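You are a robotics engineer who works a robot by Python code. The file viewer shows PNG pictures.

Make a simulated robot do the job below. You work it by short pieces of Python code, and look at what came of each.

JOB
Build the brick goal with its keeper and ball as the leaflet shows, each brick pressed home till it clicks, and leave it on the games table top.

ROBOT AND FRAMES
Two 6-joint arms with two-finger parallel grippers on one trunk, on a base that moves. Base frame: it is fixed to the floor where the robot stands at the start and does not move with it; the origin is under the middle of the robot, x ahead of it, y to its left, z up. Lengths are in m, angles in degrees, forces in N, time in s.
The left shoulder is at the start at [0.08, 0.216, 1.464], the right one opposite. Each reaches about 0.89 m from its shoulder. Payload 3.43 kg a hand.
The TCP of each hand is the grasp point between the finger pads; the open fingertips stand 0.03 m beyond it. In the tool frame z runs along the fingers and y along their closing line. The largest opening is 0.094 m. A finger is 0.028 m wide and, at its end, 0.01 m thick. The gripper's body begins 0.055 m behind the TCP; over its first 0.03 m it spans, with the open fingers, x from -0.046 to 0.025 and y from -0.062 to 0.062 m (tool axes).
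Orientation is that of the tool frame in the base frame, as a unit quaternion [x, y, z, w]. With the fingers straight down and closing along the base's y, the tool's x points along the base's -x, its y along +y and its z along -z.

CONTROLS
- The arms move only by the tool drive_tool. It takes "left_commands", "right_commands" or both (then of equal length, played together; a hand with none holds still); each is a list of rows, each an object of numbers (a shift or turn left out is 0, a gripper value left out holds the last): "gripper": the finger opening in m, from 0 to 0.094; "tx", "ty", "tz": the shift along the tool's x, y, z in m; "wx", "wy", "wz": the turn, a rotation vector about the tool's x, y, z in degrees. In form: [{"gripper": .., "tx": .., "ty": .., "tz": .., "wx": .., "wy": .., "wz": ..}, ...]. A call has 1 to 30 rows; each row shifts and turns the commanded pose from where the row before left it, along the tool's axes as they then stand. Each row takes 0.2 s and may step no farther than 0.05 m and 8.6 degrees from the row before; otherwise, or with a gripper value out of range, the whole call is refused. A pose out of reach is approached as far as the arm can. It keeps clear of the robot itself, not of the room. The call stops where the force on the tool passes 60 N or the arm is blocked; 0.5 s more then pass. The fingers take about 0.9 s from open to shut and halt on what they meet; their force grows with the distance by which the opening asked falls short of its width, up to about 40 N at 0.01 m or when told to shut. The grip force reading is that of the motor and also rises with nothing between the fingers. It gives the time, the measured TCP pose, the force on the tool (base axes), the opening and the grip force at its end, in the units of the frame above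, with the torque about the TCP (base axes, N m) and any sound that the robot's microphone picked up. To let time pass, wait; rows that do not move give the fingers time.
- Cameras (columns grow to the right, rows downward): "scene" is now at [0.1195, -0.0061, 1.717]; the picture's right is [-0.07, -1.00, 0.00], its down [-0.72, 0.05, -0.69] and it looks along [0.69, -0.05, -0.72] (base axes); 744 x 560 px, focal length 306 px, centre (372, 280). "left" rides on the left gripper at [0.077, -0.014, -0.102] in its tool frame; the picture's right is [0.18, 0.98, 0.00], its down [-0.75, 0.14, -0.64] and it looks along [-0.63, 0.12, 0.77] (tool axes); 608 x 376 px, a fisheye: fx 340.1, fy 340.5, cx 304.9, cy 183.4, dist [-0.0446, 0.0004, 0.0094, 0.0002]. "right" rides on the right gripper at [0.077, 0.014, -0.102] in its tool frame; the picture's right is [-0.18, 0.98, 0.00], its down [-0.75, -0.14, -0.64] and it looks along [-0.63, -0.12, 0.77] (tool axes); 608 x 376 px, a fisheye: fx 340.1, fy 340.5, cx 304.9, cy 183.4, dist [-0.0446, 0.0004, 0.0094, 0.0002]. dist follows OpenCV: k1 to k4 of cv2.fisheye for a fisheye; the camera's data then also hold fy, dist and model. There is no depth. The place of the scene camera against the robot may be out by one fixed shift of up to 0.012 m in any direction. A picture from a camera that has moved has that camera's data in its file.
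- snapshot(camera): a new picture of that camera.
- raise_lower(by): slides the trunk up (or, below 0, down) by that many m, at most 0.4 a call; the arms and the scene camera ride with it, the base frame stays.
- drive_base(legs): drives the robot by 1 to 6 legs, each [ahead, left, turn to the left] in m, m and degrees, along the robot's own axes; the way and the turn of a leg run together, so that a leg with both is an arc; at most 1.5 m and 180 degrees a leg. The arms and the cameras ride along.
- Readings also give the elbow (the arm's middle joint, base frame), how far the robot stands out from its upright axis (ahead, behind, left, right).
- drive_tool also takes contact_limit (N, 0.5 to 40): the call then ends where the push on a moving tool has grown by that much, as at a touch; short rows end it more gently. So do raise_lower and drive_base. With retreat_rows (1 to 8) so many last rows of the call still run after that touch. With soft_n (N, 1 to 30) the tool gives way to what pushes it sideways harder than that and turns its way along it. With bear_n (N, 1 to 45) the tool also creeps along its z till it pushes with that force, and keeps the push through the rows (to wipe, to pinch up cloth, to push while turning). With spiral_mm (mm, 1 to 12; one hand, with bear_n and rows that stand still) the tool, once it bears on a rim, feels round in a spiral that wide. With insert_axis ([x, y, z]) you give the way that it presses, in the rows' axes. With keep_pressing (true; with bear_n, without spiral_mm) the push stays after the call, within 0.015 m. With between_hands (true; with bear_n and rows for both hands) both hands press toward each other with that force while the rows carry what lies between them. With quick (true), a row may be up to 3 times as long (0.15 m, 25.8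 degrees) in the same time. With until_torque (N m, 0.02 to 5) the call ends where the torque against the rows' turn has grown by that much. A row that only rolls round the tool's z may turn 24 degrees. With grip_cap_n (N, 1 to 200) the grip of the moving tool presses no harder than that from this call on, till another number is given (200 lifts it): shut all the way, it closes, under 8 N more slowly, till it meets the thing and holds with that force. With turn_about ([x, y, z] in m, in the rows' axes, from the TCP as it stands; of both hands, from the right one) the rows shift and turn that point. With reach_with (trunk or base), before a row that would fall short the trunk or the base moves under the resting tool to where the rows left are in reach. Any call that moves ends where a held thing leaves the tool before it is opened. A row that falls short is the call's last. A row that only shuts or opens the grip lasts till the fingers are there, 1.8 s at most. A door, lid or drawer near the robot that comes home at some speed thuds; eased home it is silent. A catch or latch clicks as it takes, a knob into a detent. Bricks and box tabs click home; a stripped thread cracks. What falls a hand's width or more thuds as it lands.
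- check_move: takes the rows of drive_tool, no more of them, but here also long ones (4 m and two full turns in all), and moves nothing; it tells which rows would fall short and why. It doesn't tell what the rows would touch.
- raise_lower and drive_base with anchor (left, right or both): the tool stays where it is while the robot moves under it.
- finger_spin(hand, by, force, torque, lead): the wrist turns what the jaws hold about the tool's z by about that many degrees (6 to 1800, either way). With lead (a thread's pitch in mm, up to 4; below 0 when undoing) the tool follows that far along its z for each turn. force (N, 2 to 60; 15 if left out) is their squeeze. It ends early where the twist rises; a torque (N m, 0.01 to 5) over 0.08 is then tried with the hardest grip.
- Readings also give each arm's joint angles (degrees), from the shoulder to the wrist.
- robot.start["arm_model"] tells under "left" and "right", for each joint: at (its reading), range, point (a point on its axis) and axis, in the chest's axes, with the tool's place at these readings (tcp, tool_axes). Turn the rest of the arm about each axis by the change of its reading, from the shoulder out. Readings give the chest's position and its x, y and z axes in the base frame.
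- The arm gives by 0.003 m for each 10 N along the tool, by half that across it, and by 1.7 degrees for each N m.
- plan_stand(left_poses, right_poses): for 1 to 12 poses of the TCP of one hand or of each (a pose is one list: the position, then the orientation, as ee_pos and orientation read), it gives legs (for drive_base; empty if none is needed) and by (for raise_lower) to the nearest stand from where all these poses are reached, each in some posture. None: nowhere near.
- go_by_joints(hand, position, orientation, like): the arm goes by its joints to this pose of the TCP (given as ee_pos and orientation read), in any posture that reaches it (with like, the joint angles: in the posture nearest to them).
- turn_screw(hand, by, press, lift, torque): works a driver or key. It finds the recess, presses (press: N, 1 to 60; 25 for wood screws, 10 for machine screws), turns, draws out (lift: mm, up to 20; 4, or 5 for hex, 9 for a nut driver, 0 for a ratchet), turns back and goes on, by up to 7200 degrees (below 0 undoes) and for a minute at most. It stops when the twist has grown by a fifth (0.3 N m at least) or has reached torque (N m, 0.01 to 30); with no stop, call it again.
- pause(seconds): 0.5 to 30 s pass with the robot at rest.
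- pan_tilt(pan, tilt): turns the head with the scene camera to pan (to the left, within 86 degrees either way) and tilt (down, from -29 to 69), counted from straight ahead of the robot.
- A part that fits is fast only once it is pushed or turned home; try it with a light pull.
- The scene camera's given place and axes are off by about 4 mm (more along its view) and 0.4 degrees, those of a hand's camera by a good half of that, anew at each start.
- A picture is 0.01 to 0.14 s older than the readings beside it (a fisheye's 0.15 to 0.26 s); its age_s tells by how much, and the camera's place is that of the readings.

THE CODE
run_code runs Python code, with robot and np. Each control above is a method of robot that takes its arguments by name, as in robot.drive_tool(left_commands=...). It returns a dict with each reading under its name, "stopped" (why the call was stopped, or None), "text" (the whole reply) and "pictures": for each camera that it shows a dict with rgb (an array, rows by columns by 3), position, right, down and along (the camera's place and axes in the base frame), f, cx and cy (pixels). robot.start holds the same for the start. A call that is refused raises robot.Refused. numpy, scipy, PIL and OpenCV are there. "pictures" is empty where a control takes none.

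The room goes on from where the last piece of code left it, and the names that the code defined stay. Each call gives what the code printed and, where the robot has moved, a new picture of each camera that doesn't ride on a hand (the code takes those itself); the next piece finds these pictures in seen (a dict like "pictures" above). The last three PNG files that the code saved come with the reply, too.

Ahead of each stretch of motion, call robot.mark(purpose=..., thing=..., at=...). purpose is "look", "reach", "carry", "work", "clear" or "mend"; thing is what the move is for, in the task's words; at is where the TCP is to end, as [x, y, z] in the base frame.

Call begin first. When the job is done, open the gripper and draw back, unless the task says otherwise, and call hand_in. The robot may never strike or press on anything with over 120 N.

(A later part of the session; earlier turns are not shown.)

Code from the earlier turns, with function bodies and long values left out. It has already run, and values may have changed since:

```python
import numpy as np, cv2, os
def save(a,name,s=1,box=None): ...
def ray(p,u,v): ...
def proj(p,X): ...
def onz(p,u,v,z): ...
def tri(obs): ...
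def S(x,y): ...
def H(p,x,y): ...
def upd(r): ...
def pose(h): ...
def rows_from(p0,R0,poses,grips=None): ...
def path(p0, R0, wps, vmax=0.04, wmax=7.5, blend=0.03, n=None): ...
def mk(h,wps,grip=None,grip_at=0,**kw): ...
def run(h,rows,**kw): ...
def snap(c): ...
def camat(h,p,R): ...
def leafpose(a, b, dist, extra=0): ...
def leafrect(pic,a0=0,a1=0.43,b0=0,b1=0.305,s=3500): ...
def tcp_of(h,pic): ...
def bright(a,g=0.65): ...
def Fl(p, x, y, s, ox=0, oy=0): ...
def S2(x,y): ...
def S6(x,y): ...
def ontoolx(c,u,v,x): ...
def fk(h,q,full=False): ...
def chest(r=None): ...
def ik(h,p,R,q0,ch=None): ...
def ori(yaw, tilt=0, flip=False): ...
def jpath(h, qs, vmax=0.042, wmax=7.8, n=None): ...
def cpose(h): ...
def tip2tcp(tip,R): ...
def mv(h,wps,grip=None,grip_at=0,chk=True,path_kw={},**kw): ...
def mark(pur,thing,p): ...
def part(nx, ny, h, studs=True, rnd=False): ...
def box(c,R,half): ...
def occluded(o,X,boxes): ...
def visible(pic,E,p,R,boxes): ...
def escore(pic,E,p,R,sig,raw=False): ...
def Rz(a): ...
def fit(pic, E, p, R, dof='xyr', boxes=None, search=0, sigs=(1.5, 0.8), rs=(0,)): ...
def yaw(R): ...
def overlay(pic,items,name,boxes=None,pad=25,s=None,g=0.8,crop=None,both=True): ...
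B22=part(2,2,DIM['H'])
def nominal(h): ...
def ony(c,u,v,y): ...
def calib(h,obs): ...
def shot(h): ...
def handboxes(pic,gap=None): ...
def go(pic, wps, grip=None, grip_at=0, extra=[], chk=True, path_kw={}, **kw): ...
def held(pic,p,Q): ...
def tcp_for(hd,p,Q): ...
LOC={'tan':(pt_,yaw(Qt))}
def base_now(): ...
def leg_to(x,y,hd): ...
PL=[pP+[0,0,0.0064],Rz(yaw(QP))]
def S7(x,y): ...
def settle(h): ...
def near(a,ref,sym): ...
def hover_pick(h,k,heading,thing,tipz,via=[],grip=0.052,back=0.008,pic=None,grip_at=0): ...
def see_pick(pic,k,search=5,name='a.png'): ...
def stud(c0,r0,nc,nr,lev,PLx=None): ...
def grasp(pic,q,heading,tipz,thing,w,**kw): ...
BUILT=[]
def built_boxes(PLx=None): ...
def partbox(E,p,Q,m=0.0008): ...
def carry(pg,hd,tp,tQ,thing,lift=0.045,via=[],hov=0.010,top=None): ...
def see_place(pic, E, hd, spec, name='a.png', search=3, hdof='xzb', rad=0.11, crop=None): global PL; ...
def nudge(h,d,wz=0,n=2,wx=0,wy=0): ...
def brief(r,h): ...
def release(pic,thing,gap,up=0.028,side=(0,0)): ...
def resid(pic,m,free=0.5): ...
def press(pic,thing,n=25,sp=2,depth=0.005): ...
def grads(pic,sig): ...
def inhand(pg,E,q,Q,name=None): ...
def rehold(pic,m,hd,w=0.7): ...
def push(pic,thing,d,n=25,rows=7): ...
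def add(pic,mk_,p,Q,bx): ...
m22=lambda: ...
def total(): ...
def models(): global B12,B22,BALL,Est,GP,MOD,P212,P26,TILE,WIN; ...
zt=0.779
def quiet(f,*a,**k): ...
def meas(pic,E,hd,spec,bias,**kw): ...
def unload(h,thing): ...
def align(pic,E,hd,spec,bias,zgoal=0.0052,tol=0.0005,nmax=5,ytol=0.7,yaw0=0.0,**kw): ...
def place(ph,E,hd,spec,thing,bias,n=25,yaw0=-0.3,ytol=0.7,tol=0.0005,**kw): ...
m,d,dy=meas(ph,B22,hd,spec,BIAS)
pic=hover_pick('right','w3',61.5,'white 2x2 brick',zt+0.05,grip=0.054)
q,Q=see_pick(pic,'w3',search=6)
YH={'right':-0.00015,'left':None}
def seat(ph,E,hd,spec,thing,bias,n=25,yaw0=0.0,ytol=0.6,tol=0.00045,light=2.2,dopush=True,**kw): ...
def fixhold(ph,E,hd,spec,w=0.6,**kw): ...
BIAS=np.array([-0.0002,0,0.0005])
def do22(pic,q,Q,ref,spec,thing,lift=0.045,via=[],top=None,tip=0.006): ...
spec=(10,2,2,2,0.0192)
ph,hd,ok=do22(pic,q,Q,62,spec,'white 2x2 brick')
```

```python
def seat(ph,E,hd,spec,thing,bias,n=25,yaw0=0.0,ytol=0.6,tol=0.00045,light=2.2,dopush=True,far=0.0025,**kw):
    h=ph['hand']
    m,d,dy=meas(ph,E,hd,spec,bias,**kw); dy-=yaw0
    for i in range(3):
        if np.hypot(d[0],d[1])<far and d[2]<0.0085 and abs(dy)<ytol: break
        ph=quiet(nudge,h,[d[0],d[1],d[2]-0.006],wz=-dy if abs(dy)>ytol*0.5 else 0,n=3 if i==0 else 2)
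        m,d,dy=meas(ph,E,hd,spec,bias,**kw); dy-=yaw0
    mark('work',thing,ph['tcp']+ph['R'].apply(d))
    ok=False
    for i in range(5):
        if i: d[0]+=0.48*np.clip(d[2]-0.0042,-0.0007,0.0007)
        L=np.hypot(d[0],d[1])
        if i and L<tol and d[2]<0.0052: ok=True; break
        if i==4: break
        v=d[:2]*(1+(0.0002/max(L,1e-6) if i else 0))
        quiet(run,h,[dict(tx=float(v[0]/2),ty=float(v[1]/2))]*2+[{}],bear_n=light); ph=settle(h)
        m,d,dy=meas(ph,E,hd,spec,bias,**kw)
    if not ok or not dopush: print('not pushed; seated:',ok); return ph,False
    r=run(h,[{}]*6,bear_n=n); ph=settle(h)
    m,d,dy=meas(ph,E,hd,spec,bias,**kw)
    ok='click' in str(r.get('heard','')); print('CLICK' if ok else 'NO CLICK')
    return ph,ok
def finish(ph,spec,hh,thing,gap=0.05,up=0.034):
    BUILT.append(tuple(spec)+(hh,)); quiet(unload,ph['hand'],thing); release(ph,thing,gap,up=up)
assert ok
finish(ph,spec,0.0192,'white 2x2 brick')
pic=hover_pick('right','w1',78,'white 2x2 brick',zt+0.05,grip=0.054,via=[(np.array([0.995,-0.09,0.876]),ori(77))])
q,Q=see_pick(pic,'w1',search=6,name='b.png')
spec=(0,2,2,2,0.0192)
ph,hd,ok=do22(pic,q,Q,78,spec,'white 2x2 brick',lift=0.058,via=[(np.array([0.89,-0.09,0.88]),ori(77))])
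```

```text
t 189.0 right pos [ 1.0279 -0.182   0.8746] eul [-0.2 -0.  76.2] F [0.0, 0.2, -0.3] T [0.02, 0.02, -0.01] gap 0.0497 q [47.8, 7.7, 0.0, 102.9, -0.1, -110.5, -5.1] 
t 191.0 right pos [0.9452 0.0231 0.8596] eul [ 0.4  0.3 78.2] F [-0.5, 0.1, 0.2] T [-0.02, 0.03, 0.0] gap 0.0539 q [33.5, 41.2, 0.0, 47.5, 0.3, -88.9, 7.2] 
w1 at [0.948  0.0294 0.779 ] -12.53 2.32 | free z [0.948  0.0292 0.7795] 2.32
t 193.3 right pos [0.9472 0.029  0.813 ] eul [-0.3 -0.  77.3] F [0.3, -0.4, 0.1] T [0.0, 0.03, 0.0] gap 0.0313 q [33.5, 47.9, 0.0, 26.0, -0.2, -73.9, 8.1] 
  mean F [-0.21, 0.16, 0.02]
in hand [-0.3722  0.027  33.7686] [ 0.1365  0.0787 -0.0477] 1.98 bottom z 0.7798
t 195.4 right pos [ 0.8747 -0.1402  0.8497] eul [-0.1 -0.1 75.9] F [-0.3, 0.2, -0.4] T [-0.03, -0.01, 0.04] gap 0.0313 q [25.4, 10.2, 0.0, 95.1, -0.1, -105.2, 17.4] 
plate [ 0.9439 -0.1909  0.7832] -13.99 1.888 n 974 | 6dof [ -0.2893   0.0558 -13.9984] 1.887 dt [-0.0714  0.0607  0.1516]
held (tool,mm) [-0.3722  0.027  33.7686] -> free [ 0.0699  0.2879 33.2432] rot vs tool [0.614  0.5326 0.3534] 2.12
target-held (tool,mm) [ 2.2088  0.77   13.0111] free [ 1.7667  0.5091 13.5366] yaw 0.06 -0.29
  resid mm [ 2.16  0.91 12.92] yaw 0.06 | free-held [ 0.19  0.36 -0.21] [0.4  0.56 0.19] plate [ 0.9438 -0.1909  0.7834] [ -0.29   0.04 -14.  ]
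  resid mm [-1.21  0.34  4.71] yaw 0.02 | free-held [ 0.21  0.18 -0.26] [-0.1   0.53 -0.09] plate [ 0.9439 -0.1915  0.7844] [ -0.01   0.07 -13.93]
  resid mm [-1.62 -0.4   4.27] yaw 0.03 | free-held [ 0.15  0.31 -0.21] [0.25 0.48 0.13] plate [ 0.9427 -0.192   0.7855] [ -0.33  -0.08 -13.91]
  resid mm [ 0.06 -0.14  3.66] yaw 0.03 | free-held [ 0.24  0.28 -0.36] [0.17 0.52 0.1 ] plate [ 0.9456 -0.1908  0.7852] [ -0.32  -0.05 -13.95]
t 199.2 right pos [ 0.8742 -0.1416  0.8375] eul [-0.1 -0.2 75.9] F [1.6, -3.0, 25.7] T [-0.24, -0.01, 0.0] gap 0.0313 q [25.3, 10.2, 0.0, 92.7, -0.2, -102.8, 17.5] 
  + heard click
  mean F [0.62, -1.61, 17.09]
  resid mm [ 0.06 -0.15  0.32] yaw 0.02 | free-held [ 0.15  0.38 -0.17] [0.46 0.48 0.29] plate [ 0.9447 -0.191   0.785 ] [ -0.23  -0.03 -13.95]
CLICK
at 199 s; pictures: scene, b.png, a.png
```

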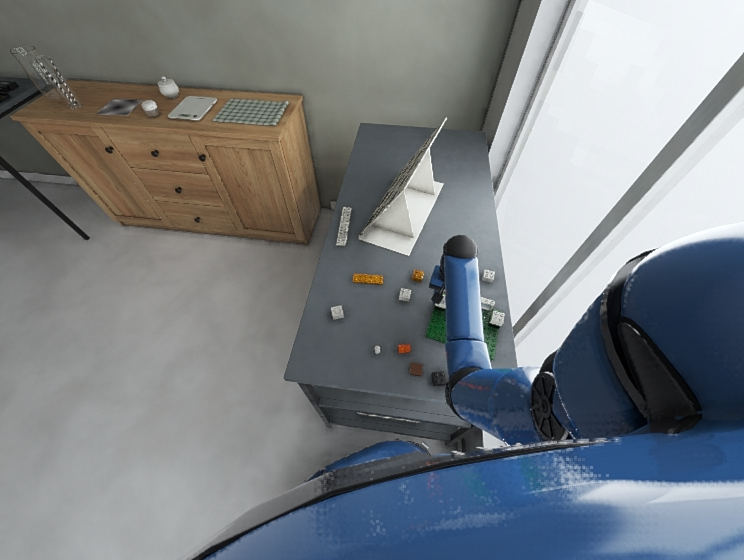

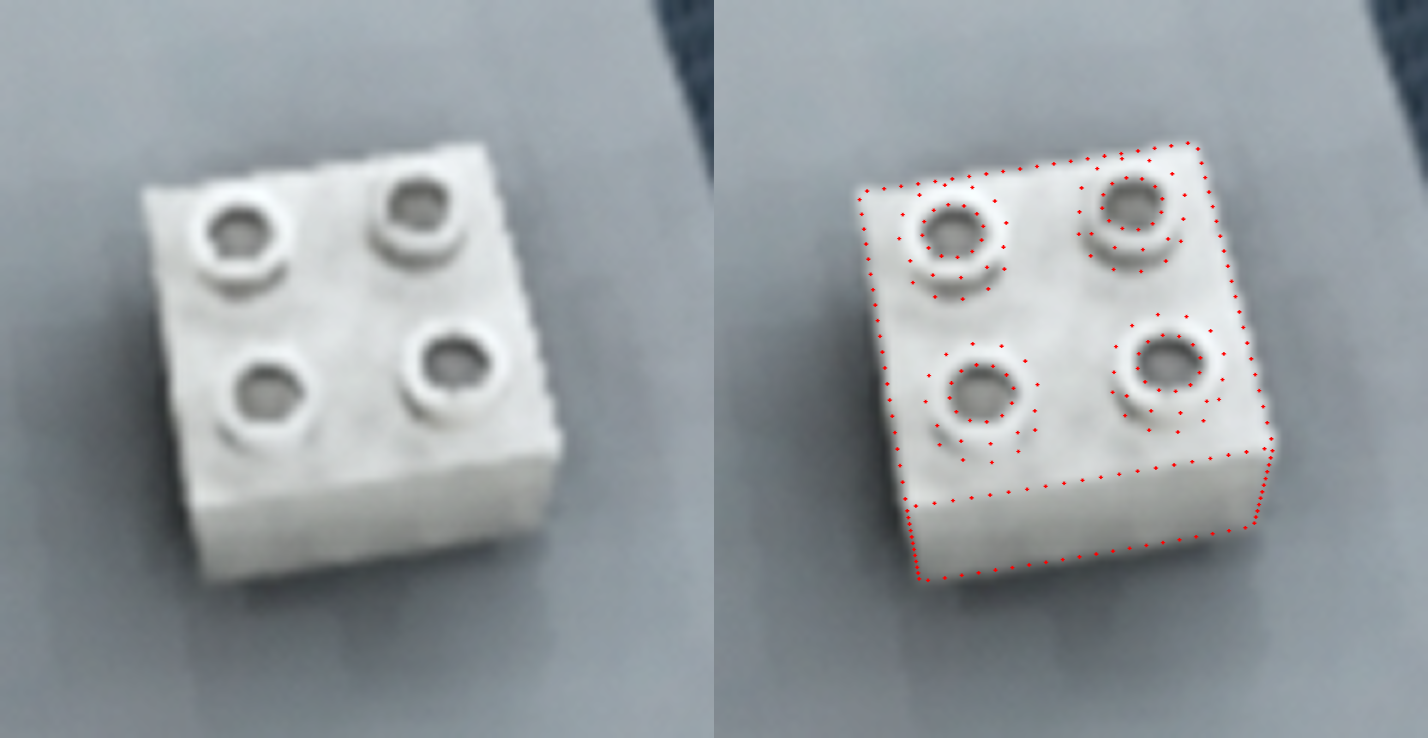

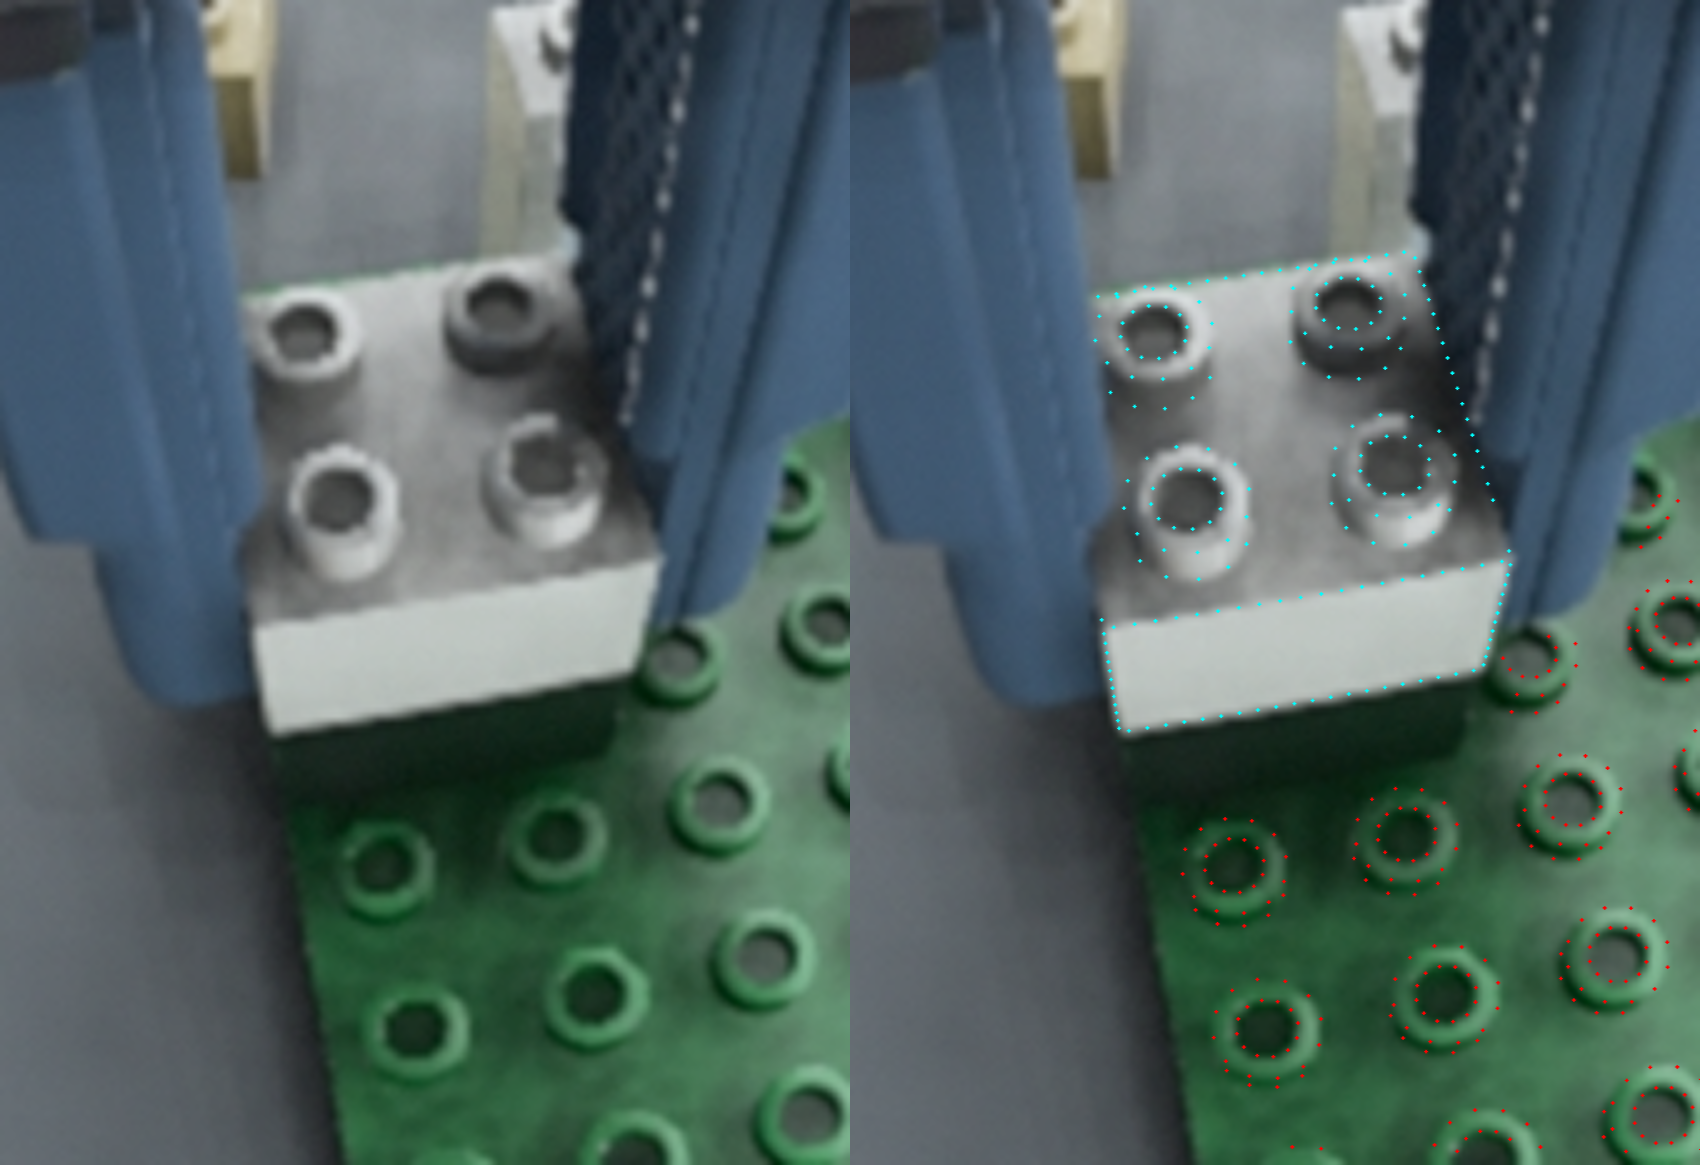

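```python
assert ok
finish(ph,spec,0.0192,'white 2x2 brick')
pic=hover_pick('right','w6',77.5,'white 2x2 brick',zt+0.05,grip=0.054,via=[(np.array([0.95,-0.07,0.876]),ori(77))])
q,Q=see_pick(pic,'w6',search=6,name='b.png')
spec=(10,2,2,2,0.0384)
ph,hd,ok=do22(pic,q,Q,78,spec,'white 2x2 brick',lift=0.06,via=[(np.array([1.03,-0.10,0.882]),ori(77))],tip=0.007)
```

```text
t 201.5 right pos [ 0.8745 -0.1435  0.8722] eul [-0.1 -0.3 76. ] F [0.7, 0.1, 0.7] T [-0.03, 0.01, -0.01] gap 0.0499 q [25.3, 10.4, 0.0, 99.0, -0.2, -109.2, 17.5] 
t 203.1 right pos [ 1.0256 -0.0135  0.8558] eul [ 0.1  0.3 77.5] F [-0.5, 0.0, -0.2] T [0.0, -0.01, -0.01] gap 0.0541 q [42.1, 35.3, 0.0, 57.6, 0.1, -93.3, -0.7] 
w6 at [ 1.0281 -0.0124  0.779 ] 78.01 2.3 | free z [ 1.028  -0.0127  0.7797] 2.3
t 205.0 right pos [ 1.0271 -0.0122  0.8172] eul [ 0.2  0.  78. ] F [0.2, -0.3, 0.4] T [0.02, -0.03, -0.01] gap 0.0304 q [42.2, 36.6, 0.0, 48.3, 0.2, -84.8, -1.3] 
  mean F [-0.09, 0.09, 0.42]
in hand [ 0.016   0.011  38.6519] [-0.1162  0.1555  0.1978] 2.13 bottom z 0.7798
t 206.9 right pos [ 1.0273 -0.1778  0.8734] eul [-0.3 -0.2 76.1] F [-0.7, -0.2, 0.4] T [-0.04, 0.02, 0.0] gap 0.0304 q [47.4, 8.4, 0.0, 101.9, -0.2, -110.0, -4.7] 
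plate [ 0.9449 -0.1913  0.7836] -13.99 1.396 n 796 | 6dof [ -0.812    0.021  -13.9199] 1.399 dt [0.1823 0.4695 0.1854]
held (tool,mm) [ 0.016   0.011  38.6519] -> free [ 0.2448  0.0662 38.3584] rot vs tool [-0.0651  0.4377 -0.0373] 1.997
target-held (tool,mm) [ 2.089  -2.2781 12.2852] free [ 1.8603 -2.3333 12.5787] yaw 0.02 0.06
  resid mm [ 2.4  -2.07 12.04] yaw 0.02 | free-held [ 0.06  0.23 -0.09] [-0.01  0.41  0.03] plate [ 0.945  -0.1914  0.7842] [ -0.8   -0.02 -13.93]
  resid mm [-0.81  0.54  4.65] yaw -0.07 | free-held [-0.14  0.14  0.19] [-0.18  0.26  0.06] plate [ 0.945  -0.1917  0.7847] [ -0.37   0.02 -14.01]
  resid mm [-0.12 -0.14  4.24] yaw -0.08 | free-held [0.04 0.28 0.03] [0.21 0.53 0.29] plate [ 0.9451 -0.1919  0.7854] [ -0.79   0.18 -14.06]
t 210.2 right pos [ 1.0306 -0.1799  0.863 ] eul [-0.1 -0.3 75.9] F [1.4, -2.4, 26.8] T [-0.2, 0.16, -0.04] gap 0.0304 q [48.0, 7.9, 0.0, 100.0, 0.0, -107.8, -5.1] 
  + heard click
  mean F [0.78, -1.13, 16.7]
  resid mm [-0.13 -0.13  0.59] yaw -0.02 | free-held [-0.56  0.07  0.49] [-0.22 -0.32  0.05] plate [ 0.9462 -0.1908  0.7854] [ -0.67   0.23 -14.01]
CLICK
at 210 s; pictures: scene, b.png, a.png
```

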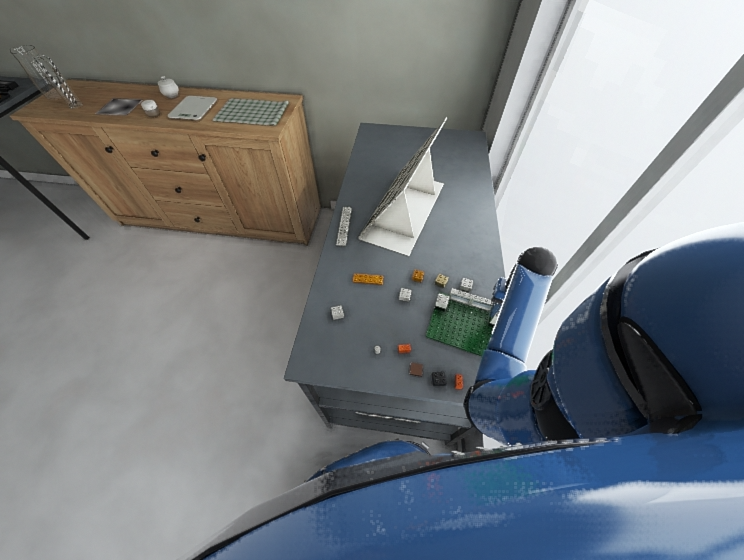

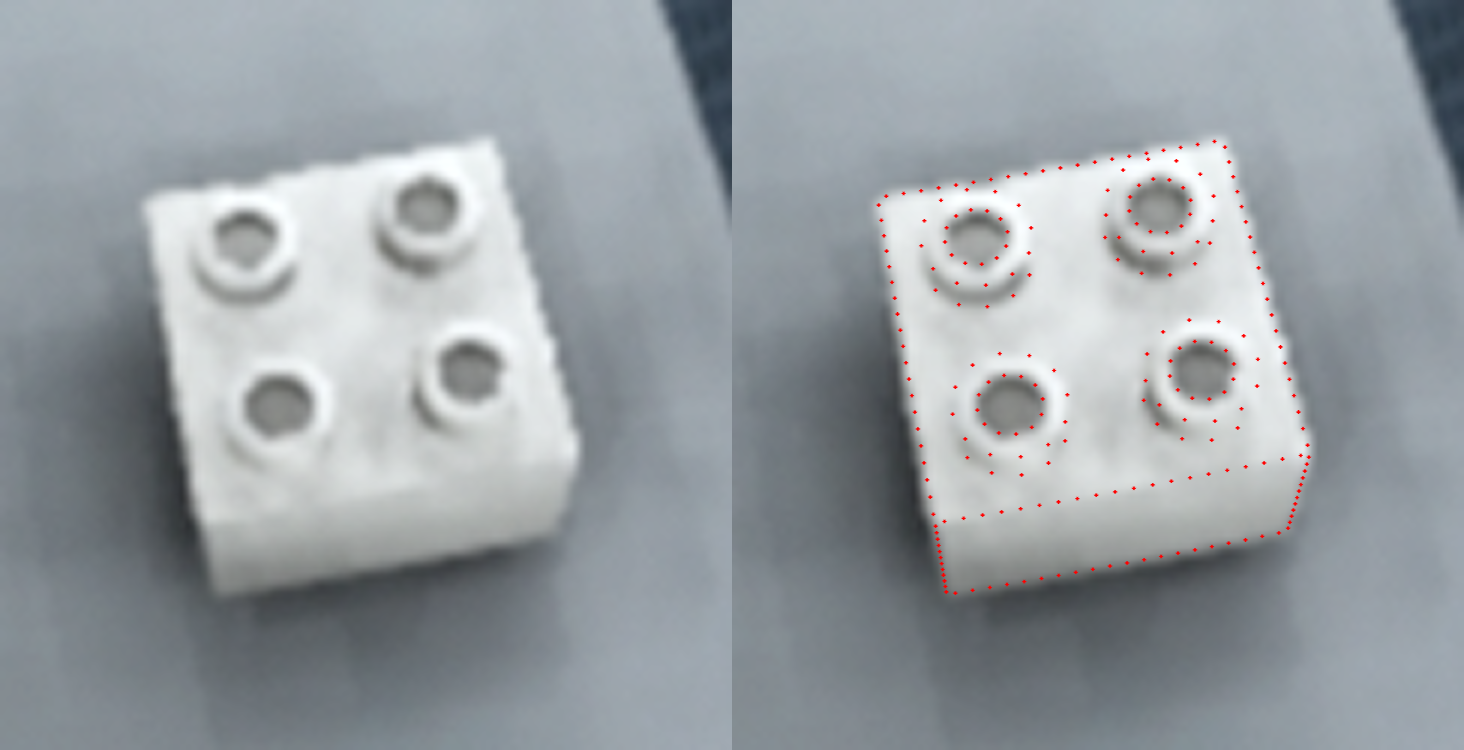

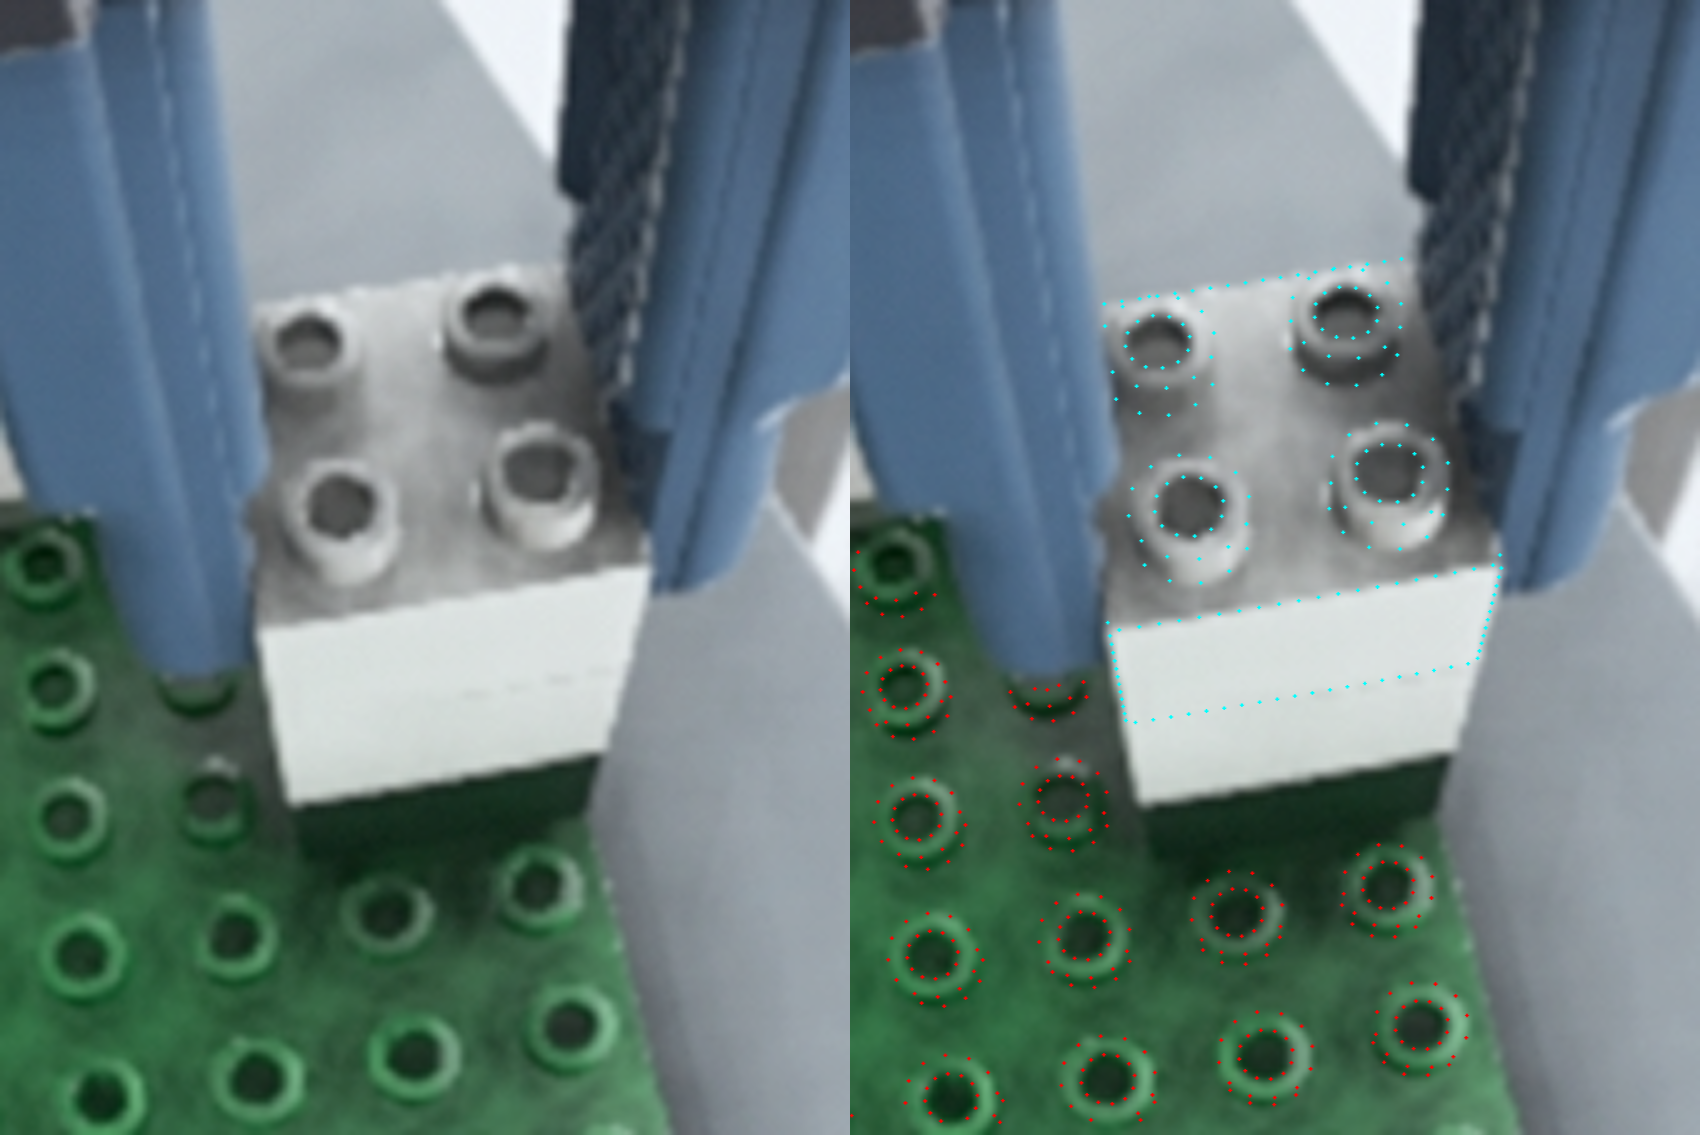

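```python
assert ok
finish(ph,spec,0.0192,'white 2x2 brick',up=0.028)
pic=hover_pick('right','w5',77.5,'white 2x2 brick',zt+0.052,grip=0.054,via=[(np.array([0.985,-0.10,0.886]),ori(77))])
q,Q=see_pick(pic,'w5',search=6,name='b.png')
spec=(0,2,2,2,0.0384)
ph,hd,ok=do22(pic,q,Q,78,spec,'white 2x2 brick',lift=0.064,tip=0.007)
```

```text
t 212.5 right pos [ 1.0283 -0.1821  0.8897] eul [-0.1 -0.3 75.9] F [0.1, 1.1, 0.2] T [0.02, -0.04, 0.0] gap 0.0502 q [47.8, 8.5, 0.0, 104.8, -0.1, -112.9, -5.0] 
t 214.0 right pos [ 0.9513 -0.0608  0.8616] eul [ 0.1  0.3 77.4] F [0.1, -0.4, -0.9] T [-0.01, 0.03, 0.0] gap 0.054 q [35.0, 23.9, 0.0, 77.6, 0.1, -101.7, 6.6] 
w5 at [ 0.9554 -0.0564  0.779 ] 77.3 2.22 | free z [ 0.9551 -0.0568  0.78  ] 2.23
t 216.2 right pos [ 0.9565 -0.0565  0.8141] eul [ 0.1  0.2 77.4] F [0.8, 0.2, 1.1] T [0.0, 0.01, -0.03] gap 0.0306 q [35.5, 24.9, 0.0, 67.4, 0.1, -92.5, 6.1] 
  mean F [0.11, -0.07, 0.13]
in hand [ 0.2327 -0.0786 35.4274] [-0.0666 -0.1272  0.3452] 1.81 bottom z 0.7792
t 217.8 right pos [ 0.8764 -0.1415  0.8664] eul [-0.1 -0.3 75.9] F [0.2, 0.2, -0.2] T [0.0, 0.02, 0.0] gap 0.0306 q [25.6, 10.3, 0.0, 98.0, -0.2, -108.2, 17.2] 
plate [ 0.945  -0.1928  0.7838] -14.13 1.906 n 970 | 6dof [ -0.367   -0.0234 -14.1952] 1.908 dt [ 0.0267  0.2684 -0.0487]
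held (tool,mm) [ 0.2327 -0.0786 35.4274] -> free [ 0.5196  0.0807 35.1486] rot vs tool [0.1497 0.1957 0.347 ] 2.166
target-held (tool,mm) [-0.0088  2.2213  8.812 ] free [-0.2958  2.0619  9.0908] yaw -0.16 -0.51
  resid mm [0.15 2.27 8.45] yaw -0.16 | free-held [ 0.26  0.35 -0.38] [ 0.54 -0.01  0.37] plate [ 0.9449 -0.1929  0.784 ] [ -0.37  -0.03 -14.19]
  resid mm [0.1  0.19 5.64] yaw -0.13 | free-held [ 0.17  0.3  -0.15] [0.4  0.25 0.27] plate [ 0.9443 -0.1915  0.7842] [ -0.24   0.24 -14.09]
  resid mm [ 0.06 -0.26  3.81] yaw 0.06 | free-held [ 0.04  0.27 -0.03] [0.33 0.12 0.41] plate [ 0.9448 -0.1925  0.787 ] [ -0.4    0.06 -13.9 ]
t 220.8 right pos [ 0.8743 -0.1404  0.8585] eul [-0.1 -0.3 75.9] F [2.1, -1.8, 25.3] T [-0.32, 0.04, -0.01] gap 0.0306 q [25.4, 10.5, 0.0, 96.0, -0.1, -106.5, 17.5] 
  + heard click
  mean F [1.46, -1.18, 17.56]
  resid mm [ 0.01 -0.3   0.18] yaw 0.12 | free-held [-0.56  0.04  0.5 ] [-0.11 -0.52  0.03] plate [ 0.9449 -0.1927  0.7847] [ -0.29   0.02 -13.83]
CLICK
at 221 s; pictures: scene, b.png, a.png
```

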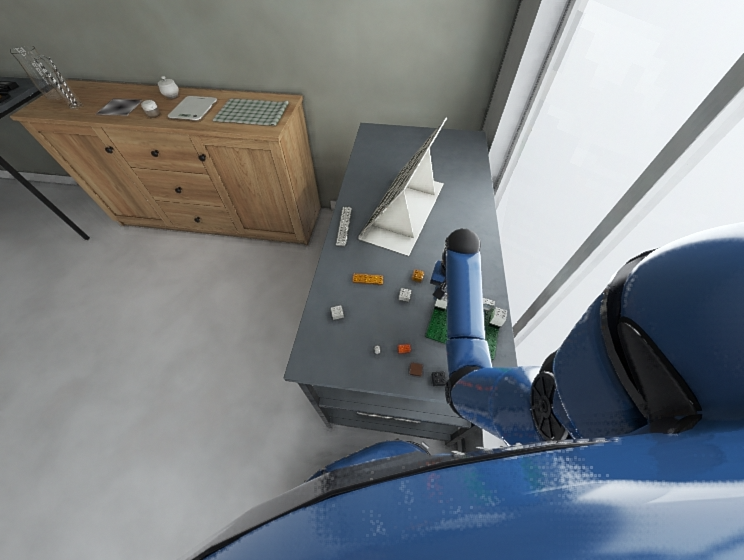

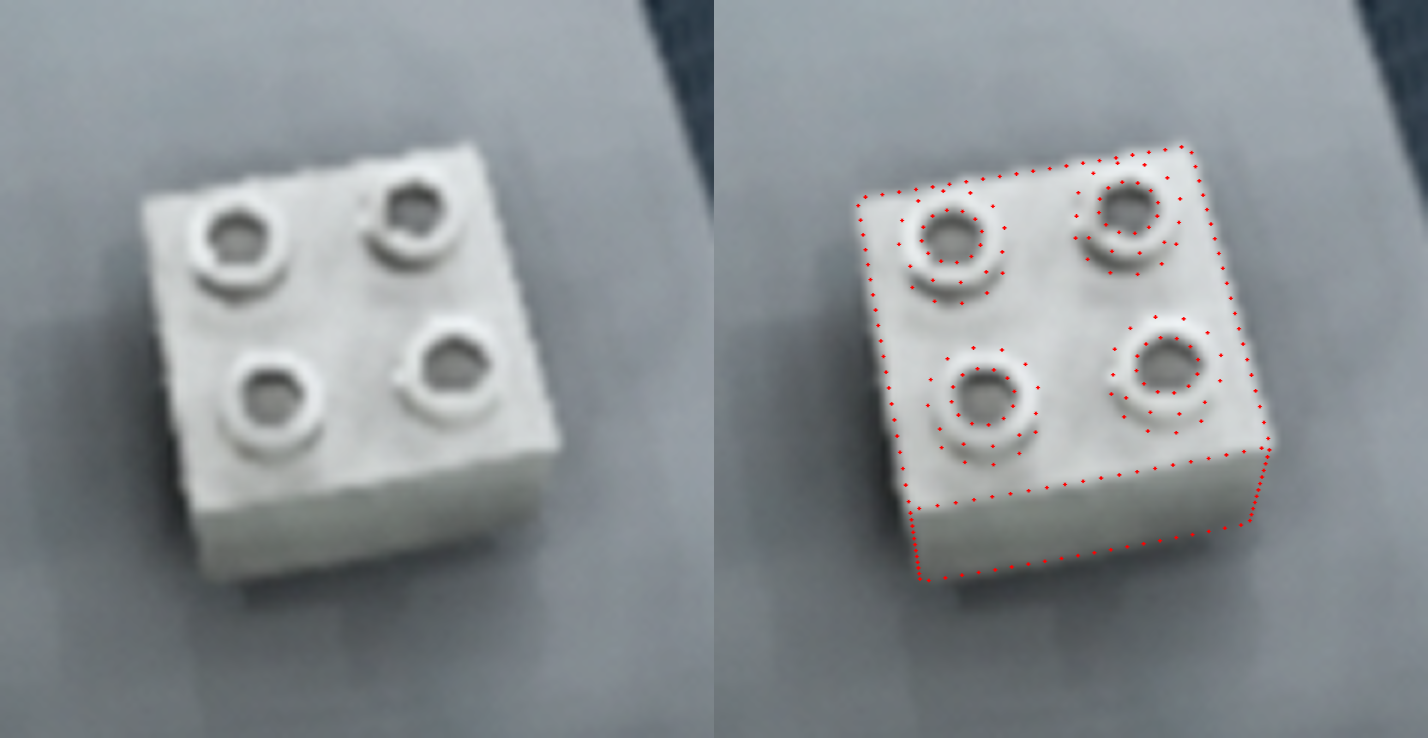

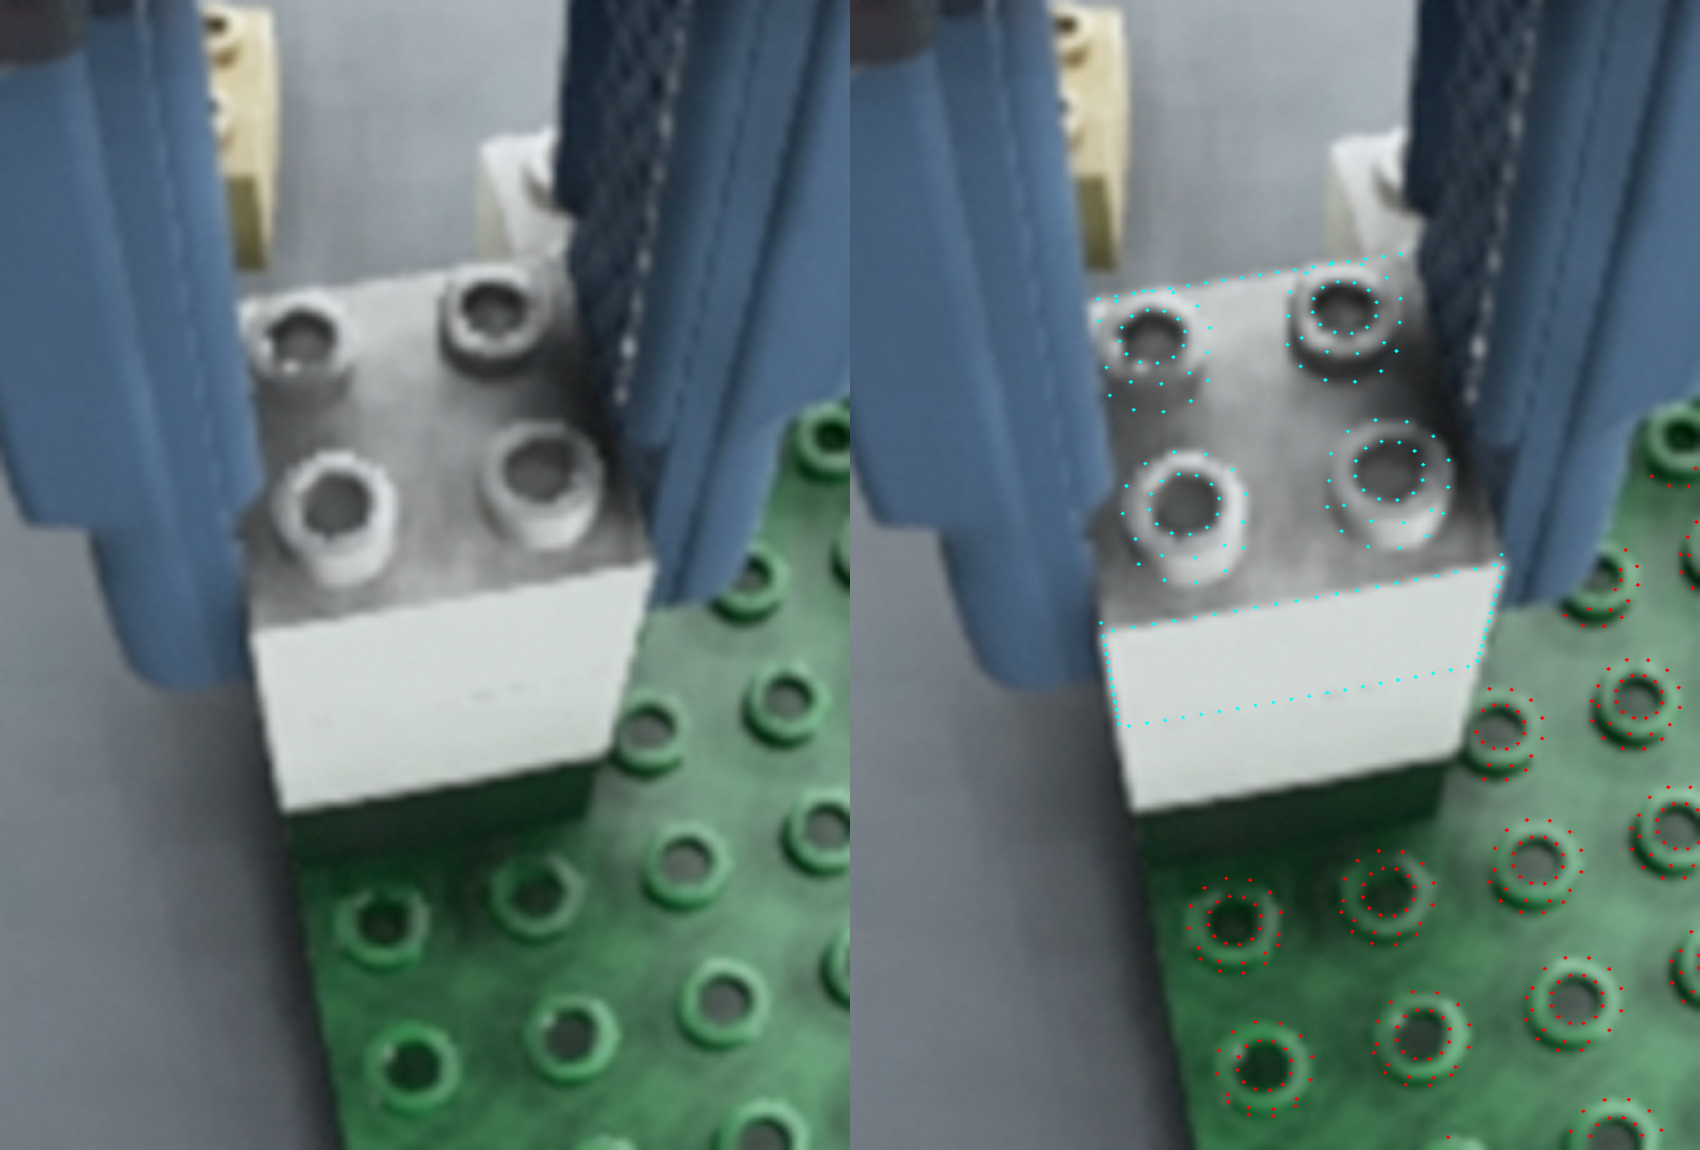

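```python
assert ok
BUILT.append(tuple(spec)+(0.0192,)); quiet(unload,'right','white 2x2 brick')
run('right',[{'gripper':0.052}]); r=upd(robot.raise_lower(by=0.04)); brief(r,'right')
pic=hover_pick('right','w4',113,'white 2x2 brick',zt+0.05,grip=0.054,via=[(np.array([0.80,-0.16,0.895]),ori(85))])
q,Q=see_pick(pic,'w4',search=6,name='b.png')
spec=(10,2,2,2,0.0576)
ph,hd,ok=do22(pic,q,Q,113,spec,'white 2x2 brick',lift=0.05,tip=0.007,via=[(np.array([0.80,-0.21,0.90]),ori(93))])
```

```text
t 222.4 right pos [ 0.8748 -0.1425  0.8577] eul [-0.1 -0.2 75.9] F [-0.7, 0.1, -1.0] T [-0.01, -0.01, -0.03] gap 0.0517 q [25.4, 10.2, 0.0, 96.6, -0.1, -106.7, 17.5] 
  mean F [0.6, -0.14, 1.3]
t 223.5 right pos [ 0.8747 -0.1414  0.8974] eul [-0.1 -0.2 75.9] F [-0.4, 0.0, -0.7] T [0.03, -0.03, 0.0] gap 0.0517 q [25.3, 10.2, 0.0, 96.7, -0.1, -106.8, 17.5] 
t 225.7 right pos [ 0.5702 -0.2119  0.857 ] eul [  0.3   0.2 112.8] F [0.6, -0.2, 0.7] T [0.01, 0.03, 0.02] gap 0.0536 q [-14.6, 19.6, 0.0, 76.4, 0.3, -96.0, 20.5] 
w4 at [ 0.5698 -0.2049  0.779 ] 21.66 2.07 | free z [ 0.5699 -0.2055  0.7799] 2.07
t 228.2 right pos [ 0.5699 -0.2031  0.8165] eul [ -0.2   0.  111.8] F [0.2, 1.1, 1.3] T [-0.01, -0.02, -0.02] gap 0.0306 q [-14.1, 21.7, 0.0, 65.8, 0.0, -87.6, 21.3] 
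  mean F [-0.03, 0.14, 0.31]
in hand [ 2.5715 -0.1568 38.3779] [ 0.0916  0.0357 -1.0065] 1.87 bottom z 0.7789
t 231.8 right pos [ 1.0295 -0.1778  0.8902] eul [ 0.2  0.  76.4] F [0.1, 0.4, 0.4] T [0.01, -0.05, -0.02] gap 0.0306 q [47.9, 7.8, 0.0, 98.2, 0.1, -106.1, -5.3] 
plate [ 0.9445 -0.1906  0.7849] -13.94 1.359 n 778 | 6dof [ -0.311   -0.0333 -13.9437] 1.36 dt [0.0511 0.2425 0.1715]
held (tool,mm) [ 2.5715 -0.1568 38.3779] -> free [ 3.0047  0.0811 37.4566] rot vs tool [-0.0646  0.3996 -0.2014] 2.044
target-held (tool,mm) [-0.0164 -0.6973  8.2401] free [-0.4495 -0.9353  9.1614] yaw -0.17 0.03
  resid mm [ 0.05 -0.71  8.38] yaw -0.17 | free-held [ 0.16  0.24 -0.35] [-0.03  0.41 -0.22] plate [ 0.9445 -0.1907  0.7852] [ -0.32  -0.03 -13.94]
  resid mm [-0.4  -0.11  6.82] yaw -0.12 | free-held [ 0.13  0.27 -0.35] [ 0.05  0.35 -0.12] plate [ 0.9461 -0.1922  0.7841] [ -0.54   0.02 -13.76]
  resid mm [-0.3  -0.54  4.48] yaw -0.19 | free-held [ 0.13  0.26 -0.34] [ 0.01  0.36 -0.18] plate [ 0.9449 -0.1922  0.7853] [ -0.84   0.05 -13.89]
  resid mm [-0.36 -0.11  3.86] yaw -0.17 | free-held [ 0.05  0.24 -0.27] [ 0.    0.26 -0.15] plate [ 0.9451 -0.1916  0.7866] [ -0.79  -0.04 -13.81]
  resid mm [-0.32 -0.07  3.8 ] yaw -0.17 | free-held [-0.01  0.16 -0.2 ] [-0.12  0.22 -0.26] plate [ 0.9462 -0.1913  0.7852] [ -0.68   0.02 -13.83]
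not pushed; seated: False
at 235 s; pictures: scene, b.png, a.png
```

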